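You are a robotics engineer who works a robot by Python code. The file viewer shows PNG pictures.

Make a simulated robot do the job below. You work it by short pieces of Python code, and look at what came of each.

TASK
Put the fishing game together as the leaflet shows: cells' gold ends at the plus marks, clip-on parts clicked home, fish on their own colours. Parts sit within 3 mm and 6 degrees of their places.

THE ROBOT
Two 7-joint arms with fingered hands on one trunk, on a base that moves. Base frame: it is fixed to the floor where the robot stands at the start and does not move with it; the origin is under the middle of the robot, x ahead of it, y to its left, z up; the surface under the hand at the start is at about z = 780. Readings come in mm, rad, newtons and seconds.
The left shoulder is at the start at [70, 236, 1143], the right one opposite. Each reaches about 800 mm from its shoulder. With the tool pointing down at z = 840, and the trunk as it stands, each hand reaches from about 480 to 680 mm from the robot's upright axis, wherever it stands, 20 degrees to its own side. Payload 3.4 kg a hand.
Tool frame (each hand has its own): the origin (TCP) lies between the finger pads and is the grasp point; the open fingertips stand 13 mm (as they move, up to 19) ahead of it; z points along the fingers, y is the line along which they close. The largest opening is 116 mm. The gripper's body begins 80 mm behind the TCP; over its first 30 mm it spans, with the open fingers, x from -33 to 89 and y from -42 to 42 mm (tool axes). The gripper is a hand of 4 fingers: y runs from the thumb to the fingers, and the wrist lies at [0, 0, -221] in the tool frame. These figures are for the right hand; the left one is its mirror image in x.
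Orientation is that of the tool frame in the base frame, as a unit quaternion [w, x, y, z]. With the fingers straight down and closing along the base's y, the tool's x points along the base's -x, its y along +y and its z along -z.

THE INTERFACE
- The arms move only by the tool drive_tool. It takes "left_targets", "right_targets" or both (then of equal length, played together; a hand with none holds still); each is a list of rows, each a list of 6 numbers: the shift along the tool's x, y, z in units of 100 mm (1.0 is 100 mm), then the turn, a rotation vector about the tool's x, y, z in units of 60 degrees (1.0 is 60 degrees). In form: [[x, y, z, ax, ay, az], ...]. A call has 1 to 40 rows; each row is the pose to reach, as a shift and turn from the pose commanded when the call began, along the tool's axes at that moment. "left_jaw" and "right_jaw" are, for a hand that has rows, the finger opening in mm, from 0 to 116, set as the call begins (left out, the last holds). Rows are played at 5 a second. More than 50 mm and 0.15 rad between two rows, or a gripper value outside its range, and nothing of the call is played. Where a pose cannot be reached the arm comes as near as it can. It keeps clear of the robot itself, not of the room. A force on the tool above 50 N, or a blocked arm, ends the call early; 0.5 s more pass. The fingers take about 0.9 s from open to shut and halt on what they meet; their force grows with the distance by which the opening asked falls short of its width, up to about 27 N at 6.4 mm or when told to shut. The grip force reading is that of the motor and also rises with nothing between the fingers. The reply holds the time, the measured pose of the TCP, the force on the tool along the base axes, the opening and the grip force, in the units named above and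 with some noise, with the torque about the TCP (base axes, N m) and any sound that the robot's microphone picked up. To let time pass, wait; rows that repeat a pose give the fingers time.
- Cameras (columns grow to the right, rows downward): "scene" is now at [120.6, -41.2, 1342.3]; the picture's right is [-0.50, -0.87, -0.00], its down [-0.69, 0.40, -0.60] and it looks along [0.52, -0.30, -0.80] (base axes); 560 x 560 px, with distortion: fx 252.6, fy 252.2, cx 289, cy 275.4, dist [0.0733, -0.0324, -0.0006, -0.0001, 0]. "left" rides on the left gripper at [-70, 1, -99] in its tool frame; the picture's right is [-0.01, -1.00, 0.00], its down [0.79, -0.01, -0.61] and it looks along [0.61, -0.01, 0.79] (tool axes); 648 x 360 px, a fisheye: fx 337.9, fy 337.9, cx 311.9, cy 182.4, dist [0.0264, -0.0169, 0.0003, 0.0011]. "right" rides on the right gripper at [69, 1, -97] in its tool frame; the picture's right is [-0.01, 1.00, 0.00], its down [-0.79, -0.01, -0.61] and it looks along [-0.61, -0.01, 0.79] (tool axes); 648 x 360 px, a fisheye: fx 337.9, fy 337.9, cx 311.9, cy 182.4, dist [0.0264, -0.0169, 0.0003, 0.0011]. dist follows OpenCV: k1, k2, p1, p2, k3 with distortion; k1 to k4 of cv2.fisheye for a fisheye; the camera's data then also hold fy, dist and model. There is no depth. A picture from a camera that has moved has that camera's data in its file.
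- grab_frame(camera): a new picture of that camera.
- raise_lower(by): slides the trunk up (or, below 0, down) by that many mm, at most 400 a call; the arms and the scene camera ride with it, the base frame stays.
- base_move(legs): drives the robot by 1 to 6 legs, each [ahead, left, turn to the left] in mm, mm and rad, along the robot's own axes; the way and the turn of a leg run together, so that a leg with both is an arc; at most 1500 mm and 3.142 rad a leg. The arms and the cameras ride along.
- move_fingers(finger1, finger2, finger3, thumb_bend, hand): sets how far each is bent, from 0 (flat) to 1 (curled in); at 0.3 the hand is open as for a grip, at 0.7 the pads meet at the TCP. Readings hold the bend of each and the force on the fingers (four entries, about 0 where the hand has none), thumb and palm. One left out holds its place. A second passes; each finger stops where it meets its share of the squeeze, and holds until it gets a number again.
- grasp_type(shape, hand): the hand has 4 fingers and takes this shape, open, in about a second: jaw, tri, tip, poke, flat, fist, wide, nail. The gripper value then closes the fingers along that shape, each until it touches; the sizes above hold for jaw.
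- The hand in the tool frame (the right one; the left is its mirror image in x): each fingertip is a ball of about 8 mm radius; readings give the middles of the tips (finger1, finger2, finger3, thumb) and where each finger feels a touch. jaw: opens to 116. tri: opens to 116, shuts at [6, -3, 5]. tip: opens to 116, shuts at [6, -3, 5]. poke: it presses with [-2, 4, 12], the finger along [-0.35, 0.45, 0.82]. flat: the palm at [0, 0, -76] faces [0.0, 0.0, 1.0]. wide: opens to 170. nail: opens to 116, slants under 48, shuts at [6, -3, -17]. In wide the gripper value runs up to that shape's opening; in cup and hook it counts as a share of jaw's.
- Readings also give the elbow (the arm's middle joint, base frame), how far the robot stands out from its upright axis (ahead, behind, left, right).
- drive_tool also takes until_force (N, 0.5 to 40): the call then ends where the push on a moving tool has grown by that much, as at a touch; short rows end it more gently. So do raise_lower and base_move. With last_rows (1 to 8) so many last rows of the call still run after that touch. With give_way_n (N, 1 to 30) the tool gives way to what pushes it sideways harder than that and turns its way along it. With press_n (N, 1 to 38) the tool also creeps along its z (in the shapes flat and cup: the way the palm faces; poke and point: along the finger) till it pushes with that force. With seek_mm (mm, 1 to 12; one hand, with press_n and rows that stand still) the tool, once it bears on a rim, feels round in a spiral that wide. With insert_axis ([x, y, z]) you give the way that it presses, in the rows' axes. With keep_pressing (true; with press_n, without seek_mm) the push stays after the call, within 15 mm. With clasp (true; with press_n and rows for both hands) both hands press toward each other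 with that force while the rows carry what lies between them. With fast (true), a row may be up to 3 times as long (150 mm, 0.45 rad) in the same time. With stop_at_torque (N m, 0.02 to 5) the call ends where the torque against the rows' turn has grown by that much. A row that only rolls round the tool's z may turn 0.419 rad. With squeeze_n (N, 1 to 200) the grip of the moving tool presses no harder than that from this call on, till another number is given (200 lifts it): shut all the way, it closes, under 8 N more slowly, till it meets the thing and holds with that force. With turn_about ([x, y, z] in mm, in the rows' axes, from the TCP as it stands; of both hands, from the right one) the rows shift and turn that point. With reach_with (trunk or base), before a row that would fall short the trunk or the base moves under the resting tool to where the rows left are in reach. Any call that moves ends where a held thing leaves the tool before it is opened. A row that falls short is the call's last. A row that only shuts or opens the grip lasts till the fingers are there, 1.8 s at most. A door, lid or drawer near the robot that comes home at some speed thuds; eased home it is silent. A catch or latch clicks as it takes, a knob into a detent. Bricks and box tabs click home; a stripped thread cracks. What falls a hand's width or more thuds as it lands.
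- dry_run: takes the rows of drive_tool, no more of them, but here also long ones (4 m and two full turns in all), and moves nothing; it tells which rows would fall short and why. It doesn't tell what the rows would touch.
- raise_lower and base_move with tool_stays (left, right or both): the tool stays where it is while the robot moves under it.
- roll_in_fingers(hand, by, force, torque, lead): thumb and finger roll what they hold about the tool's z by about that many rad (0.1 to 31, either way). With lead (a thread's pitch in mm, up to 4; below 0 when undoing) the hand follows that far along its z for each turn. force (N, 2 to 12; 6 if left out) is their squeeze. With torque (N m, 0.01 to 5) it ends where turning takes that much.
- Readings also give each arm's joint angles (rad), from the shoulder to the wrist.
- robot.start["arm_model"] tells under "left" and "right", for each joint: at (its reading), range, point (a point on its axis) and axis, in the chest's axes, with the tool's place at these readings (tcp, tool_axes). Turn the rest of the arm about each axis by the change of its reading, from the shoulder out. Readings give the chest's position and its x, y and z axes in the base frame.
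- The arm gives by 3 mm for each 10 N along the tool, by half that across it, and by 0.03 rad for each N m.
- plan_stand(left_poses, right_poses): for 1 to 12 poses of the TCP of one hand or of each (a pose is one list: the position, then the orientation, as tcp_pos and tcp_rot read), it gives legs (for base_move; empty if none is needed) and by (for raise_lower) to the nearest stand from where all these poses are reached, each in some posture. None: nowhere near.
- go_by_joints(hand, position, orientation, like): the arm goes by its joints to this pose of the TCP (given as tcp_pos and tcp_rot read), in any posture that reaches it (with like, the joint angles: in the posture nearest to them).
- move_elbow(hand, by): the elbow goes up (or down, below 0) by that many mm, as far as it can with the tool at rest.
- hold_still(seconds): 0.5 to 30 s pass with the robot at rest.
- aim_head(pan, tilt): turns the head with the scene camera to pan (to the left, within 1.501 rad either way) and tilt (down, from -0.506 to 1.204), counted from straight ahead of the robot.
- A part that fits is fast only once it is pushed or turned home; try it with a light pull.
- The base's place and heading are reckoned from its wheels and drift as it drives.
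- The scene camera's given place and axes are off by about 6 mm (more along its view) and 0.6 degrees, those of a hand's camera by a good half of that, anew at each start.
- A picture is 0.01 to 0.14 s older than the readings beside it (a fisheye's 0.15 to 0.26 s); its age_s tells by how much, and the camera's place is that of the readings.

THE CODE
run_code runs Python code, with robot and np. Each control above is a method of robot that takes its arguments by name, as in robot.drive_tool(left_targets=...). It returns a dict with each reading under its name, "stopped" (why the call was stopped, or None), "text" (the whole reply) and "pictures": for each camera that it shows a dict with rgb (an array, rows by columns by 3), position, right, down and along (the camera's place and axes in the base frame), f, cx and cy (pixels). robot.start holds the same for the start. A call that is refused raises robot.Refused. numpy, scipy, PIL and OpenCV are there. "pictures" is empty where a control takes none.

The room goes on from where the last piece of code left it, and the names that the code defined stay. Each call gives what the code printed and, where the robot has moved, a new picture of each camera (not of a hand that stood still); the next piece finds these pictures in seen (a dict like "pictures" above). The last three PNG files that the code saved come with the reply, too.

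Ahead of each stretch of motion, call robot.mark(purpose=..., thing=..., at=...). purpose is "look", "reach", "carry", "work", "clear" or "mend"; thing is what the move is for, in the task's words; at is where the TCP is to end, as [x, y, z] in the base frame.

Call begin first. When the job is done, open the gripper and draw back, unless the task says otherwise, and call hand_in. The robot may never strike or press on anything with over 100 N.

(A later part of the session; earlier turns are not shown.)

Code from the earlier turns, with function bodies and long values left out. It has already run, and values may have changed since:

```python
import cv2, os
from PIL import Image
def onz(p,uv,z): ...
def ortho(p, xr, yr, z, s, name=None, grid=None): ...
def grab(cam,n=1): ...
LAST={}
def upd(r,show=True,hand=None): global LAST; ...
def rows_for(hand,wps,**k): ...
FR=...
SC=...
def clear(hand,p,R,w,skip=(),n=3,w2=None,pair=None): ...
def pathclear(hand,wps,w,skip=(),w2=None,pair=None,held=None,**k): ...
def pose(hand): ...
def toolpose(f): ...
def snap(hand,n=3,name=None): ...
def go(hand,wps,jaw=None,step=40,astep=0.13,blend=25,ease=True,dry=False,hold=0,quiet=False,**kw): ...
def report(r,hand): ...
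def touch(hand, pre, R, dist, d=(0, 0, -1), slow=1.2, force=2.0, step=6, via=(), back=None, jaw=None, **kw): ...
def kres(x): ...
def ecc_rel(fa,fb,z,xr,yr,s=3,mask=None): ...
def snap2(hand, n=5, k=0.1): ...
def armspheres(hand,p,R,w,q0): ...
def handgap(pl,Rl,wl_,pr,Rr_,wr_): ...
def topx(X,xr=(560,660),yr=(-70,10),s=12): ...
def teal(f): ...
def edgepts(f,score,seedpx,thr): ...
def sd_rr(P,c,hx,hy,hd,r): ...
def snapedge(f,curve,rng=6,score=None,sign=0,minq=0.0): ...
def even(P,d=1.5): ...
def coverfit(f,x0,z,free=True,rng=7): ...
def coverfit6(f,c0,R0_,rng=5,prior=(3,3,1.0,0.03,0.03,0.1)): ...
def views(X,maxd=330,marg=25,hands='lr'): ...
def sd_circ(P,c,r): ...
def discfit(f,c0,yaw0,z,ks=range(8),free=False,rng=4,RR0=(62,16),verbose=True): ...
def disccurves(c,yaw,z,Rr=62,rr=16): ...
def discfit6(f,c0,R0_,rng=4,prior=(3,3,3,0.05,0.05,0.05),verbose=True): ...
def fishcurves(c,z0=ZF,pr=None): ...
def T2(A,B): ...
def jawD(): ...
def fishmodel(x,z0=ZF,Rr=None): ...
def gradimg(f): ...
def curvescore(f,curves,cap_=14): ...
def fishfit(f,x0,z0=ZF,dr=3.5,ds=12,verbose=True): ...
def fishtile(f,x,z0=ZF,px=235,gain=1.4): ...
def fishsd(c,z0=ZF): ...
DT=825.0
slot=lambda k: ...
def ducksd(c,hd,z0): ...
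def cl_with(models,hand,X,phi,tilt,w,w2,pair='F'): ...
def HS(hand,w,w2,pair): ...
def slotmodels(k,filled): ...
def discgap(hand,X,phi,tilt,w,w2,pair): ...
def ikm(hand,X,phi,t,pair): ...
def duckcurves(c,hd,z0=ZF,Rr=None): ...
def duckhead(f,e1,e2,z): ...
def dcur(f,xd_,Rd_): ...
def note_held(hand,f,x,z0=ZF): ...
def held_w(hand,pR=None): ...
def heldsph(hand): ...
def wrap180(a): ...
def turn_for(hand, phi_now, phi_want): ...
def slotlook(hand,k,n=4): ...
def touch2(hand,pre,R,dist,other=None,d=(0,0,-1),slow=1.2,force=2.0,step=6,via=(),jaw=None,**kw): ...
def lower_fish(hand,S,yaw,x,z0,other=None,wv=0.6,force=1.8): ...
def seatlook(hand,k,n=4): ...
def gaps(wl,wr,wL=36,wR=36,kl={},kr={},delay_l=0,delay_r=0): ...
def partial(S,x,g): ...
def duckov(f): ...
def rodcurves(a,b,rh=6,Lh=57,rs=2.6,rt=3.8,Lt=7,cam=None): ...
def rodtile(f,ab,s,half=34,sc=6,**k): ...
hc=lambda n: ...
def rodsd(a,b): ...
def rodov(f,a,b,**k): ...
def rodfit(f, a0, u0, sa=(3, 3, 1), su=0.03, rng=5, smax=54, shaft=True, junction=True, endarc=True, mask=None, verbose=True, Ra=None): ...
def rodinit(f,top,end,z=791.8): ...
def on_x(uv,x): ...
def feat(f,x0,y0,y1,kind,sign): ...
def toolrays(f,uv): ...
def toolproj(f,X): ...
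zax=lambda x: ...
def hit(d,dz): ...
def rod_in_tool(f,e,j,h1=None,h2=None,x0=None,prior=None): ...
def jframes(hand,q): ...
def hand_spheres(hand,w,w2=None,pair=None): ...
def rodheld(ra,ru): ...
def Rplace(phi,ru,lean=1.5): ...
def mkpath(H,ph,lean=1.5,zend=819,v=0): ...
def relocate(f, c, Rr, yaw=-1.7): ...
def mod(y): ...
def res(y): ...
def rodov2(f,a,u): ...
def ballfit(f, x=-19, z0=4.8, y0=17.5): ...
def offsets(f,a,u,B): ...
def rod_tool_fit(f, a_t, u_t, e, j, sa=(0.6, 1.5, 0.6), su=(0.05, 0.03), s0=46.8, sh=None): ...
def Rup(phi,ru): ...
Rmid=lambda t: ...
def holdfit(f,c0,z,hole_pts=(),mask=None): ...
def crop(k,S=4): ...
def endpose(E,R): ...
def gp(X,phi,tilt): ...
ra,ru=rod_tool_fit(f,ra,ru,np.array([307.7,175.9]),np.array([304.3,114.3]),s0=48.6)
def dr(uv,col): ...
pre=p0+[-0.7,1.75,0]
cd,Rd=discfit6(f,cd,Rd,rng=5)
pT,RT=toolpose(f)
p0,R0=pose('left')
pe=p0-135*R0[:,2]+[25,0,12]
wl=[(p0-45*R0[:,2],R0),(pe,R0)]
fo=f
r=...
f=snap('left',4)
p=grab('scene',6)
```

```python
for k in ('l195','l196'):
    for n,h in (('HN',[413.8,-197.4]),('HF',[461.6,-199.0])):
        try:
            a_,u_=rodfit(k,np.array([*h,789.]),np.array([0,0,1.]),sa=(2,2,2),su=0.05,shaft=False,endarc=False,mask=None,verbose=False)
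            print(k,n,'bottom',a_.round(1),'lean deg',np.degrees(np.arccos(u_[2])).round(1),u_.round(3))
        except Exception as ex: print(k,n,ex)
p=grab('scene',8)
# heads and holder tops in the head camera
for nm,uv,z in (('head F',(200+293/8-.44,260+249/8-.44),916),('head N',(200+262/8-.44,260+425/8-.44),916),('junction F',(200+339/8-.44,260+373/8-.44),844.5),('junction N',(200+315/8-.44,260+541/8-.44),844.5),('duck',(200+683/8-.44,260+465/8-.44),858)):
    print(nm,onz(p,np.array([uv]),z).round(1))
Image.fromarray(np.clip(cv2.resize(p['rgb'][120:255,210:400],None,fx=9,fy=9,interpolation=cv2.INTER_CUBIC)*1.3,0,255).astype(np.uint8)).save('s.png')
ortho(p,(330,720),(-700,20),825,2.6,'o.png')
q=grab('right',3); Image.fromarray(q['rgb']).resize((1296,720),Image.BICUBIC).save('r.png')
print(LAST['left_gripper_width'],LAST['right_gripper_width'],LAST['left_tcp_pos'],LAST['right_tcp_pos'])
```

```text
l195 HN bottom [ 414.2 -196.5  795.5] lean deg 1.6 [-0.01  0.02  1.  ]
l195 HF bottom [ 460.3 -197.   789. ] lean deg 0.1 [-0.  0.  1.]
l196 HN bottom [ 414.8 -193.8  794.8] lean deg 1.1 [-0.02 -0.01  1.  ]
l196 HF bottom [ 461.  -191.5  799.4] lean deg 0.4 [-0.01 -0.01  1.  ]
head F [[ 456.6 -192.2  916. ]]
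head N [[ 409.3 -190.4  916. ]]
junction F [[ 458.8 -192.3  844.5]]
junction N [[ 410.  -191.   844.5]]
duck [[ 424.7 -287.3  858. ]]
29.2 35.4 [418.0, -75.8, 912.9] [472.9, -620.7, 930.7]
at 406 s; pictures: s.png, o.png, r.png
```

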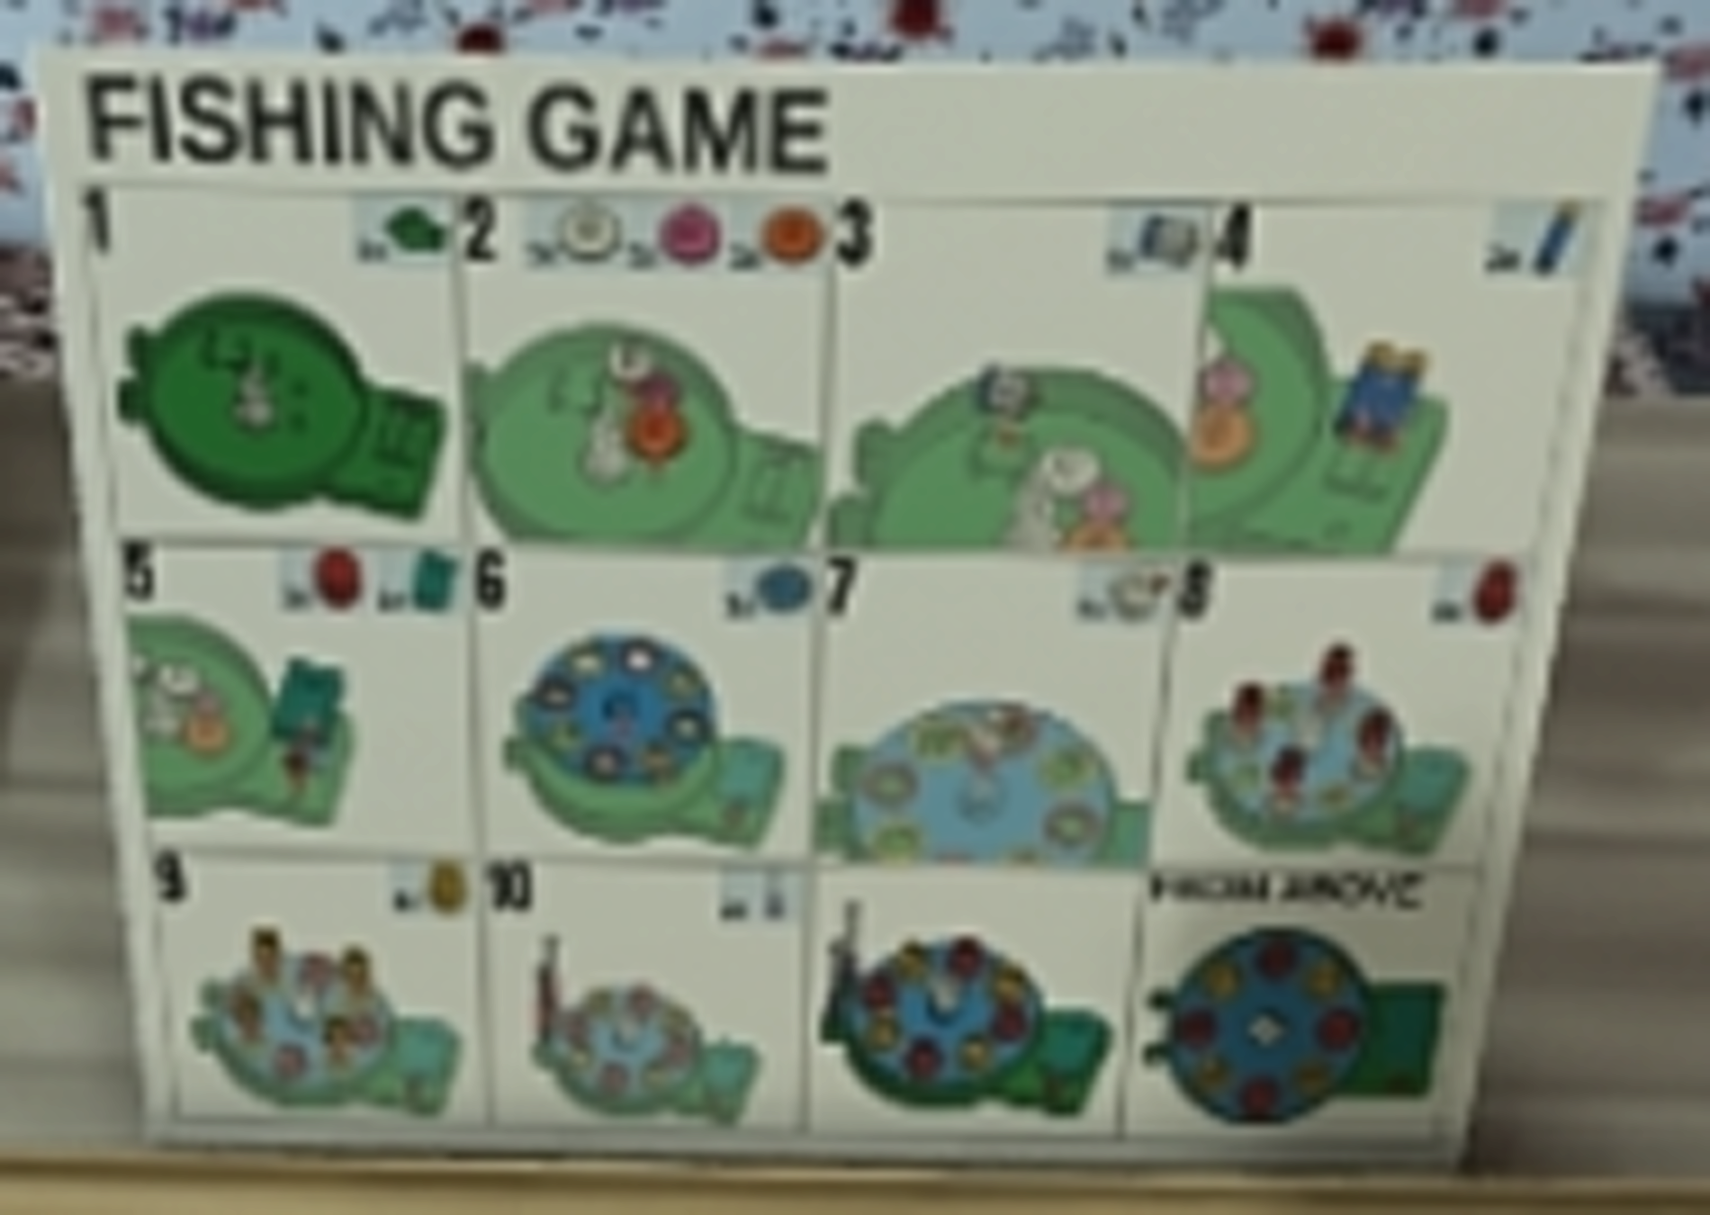

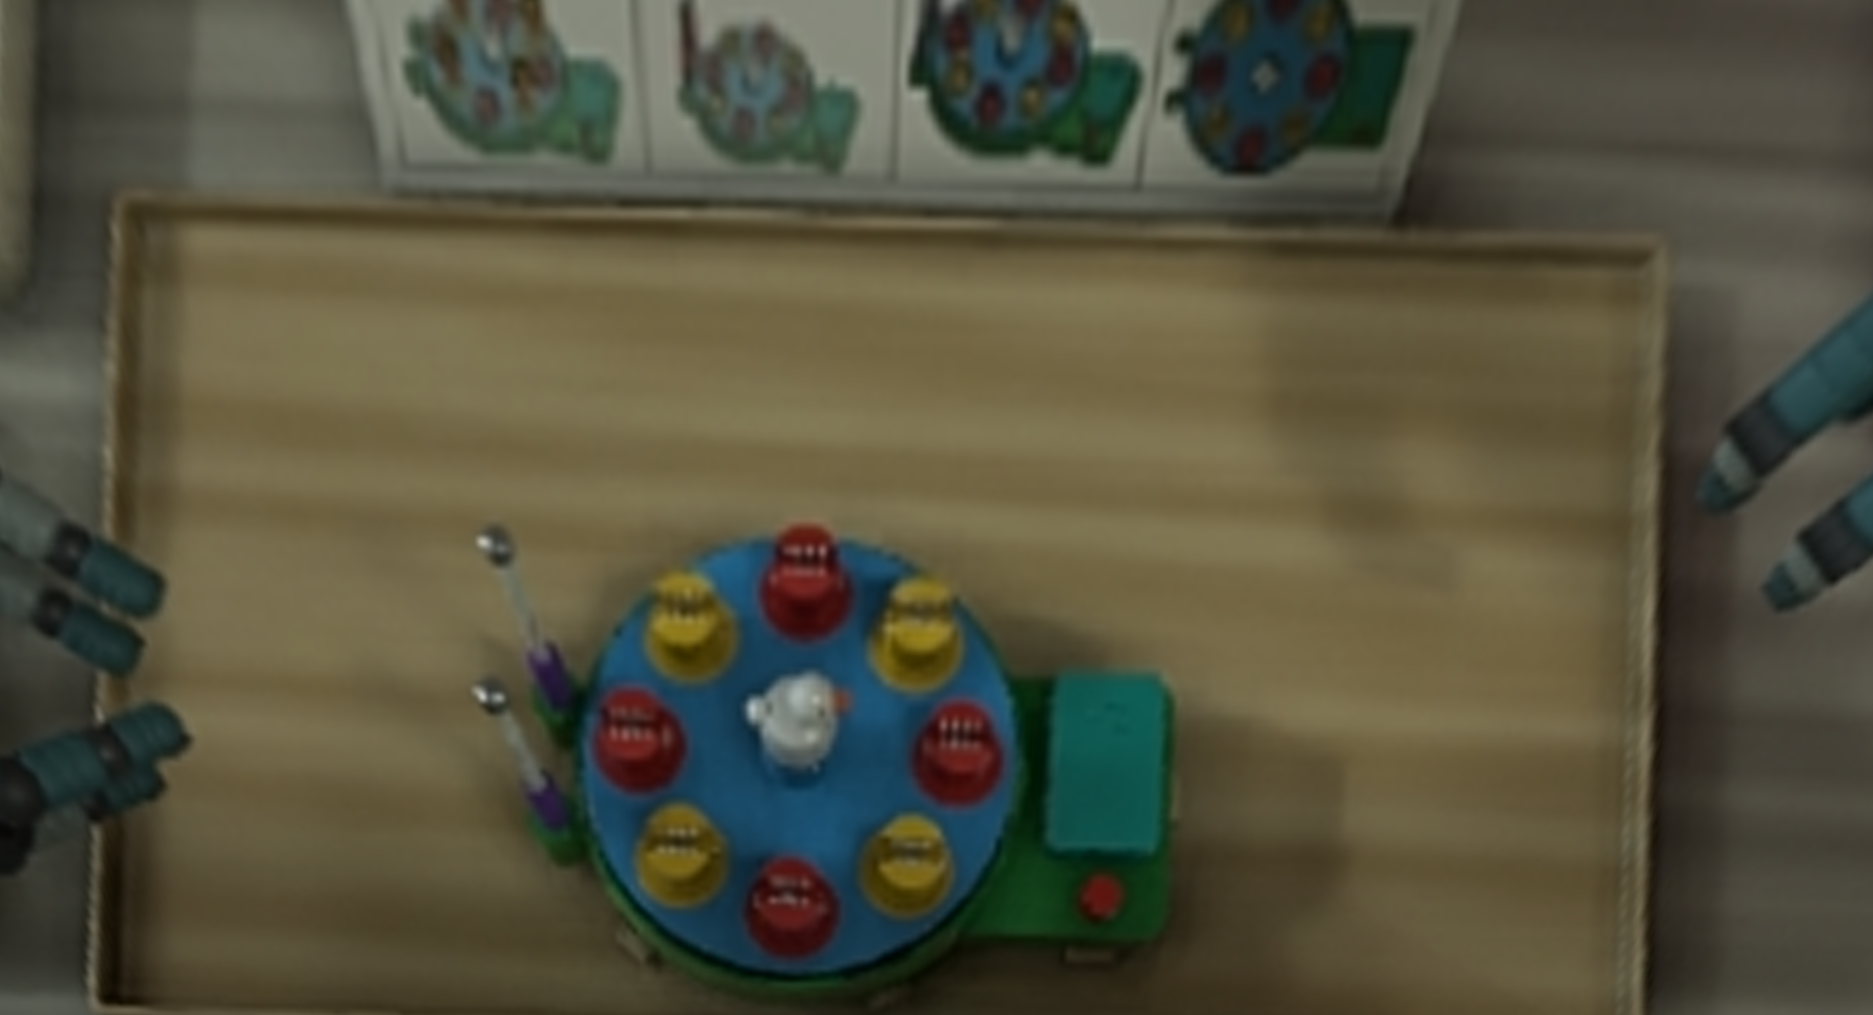

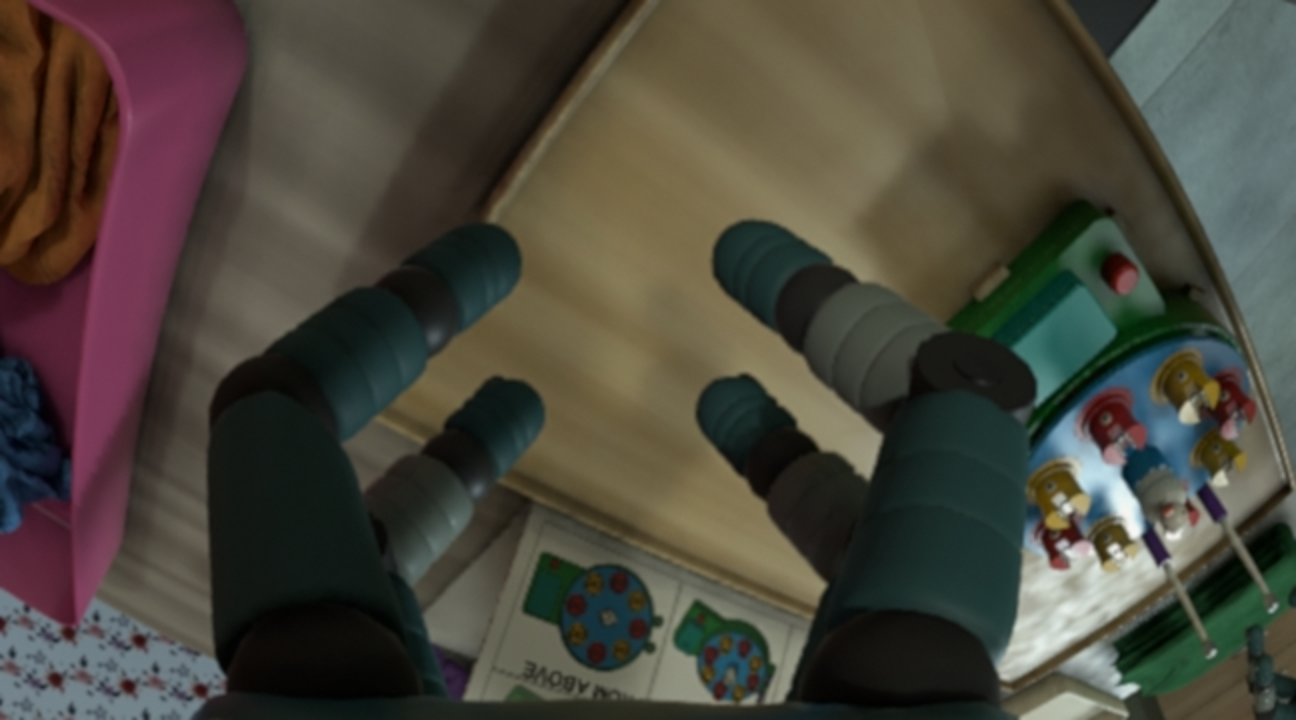

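Request:
hand_in()

```text
Handed in.
```

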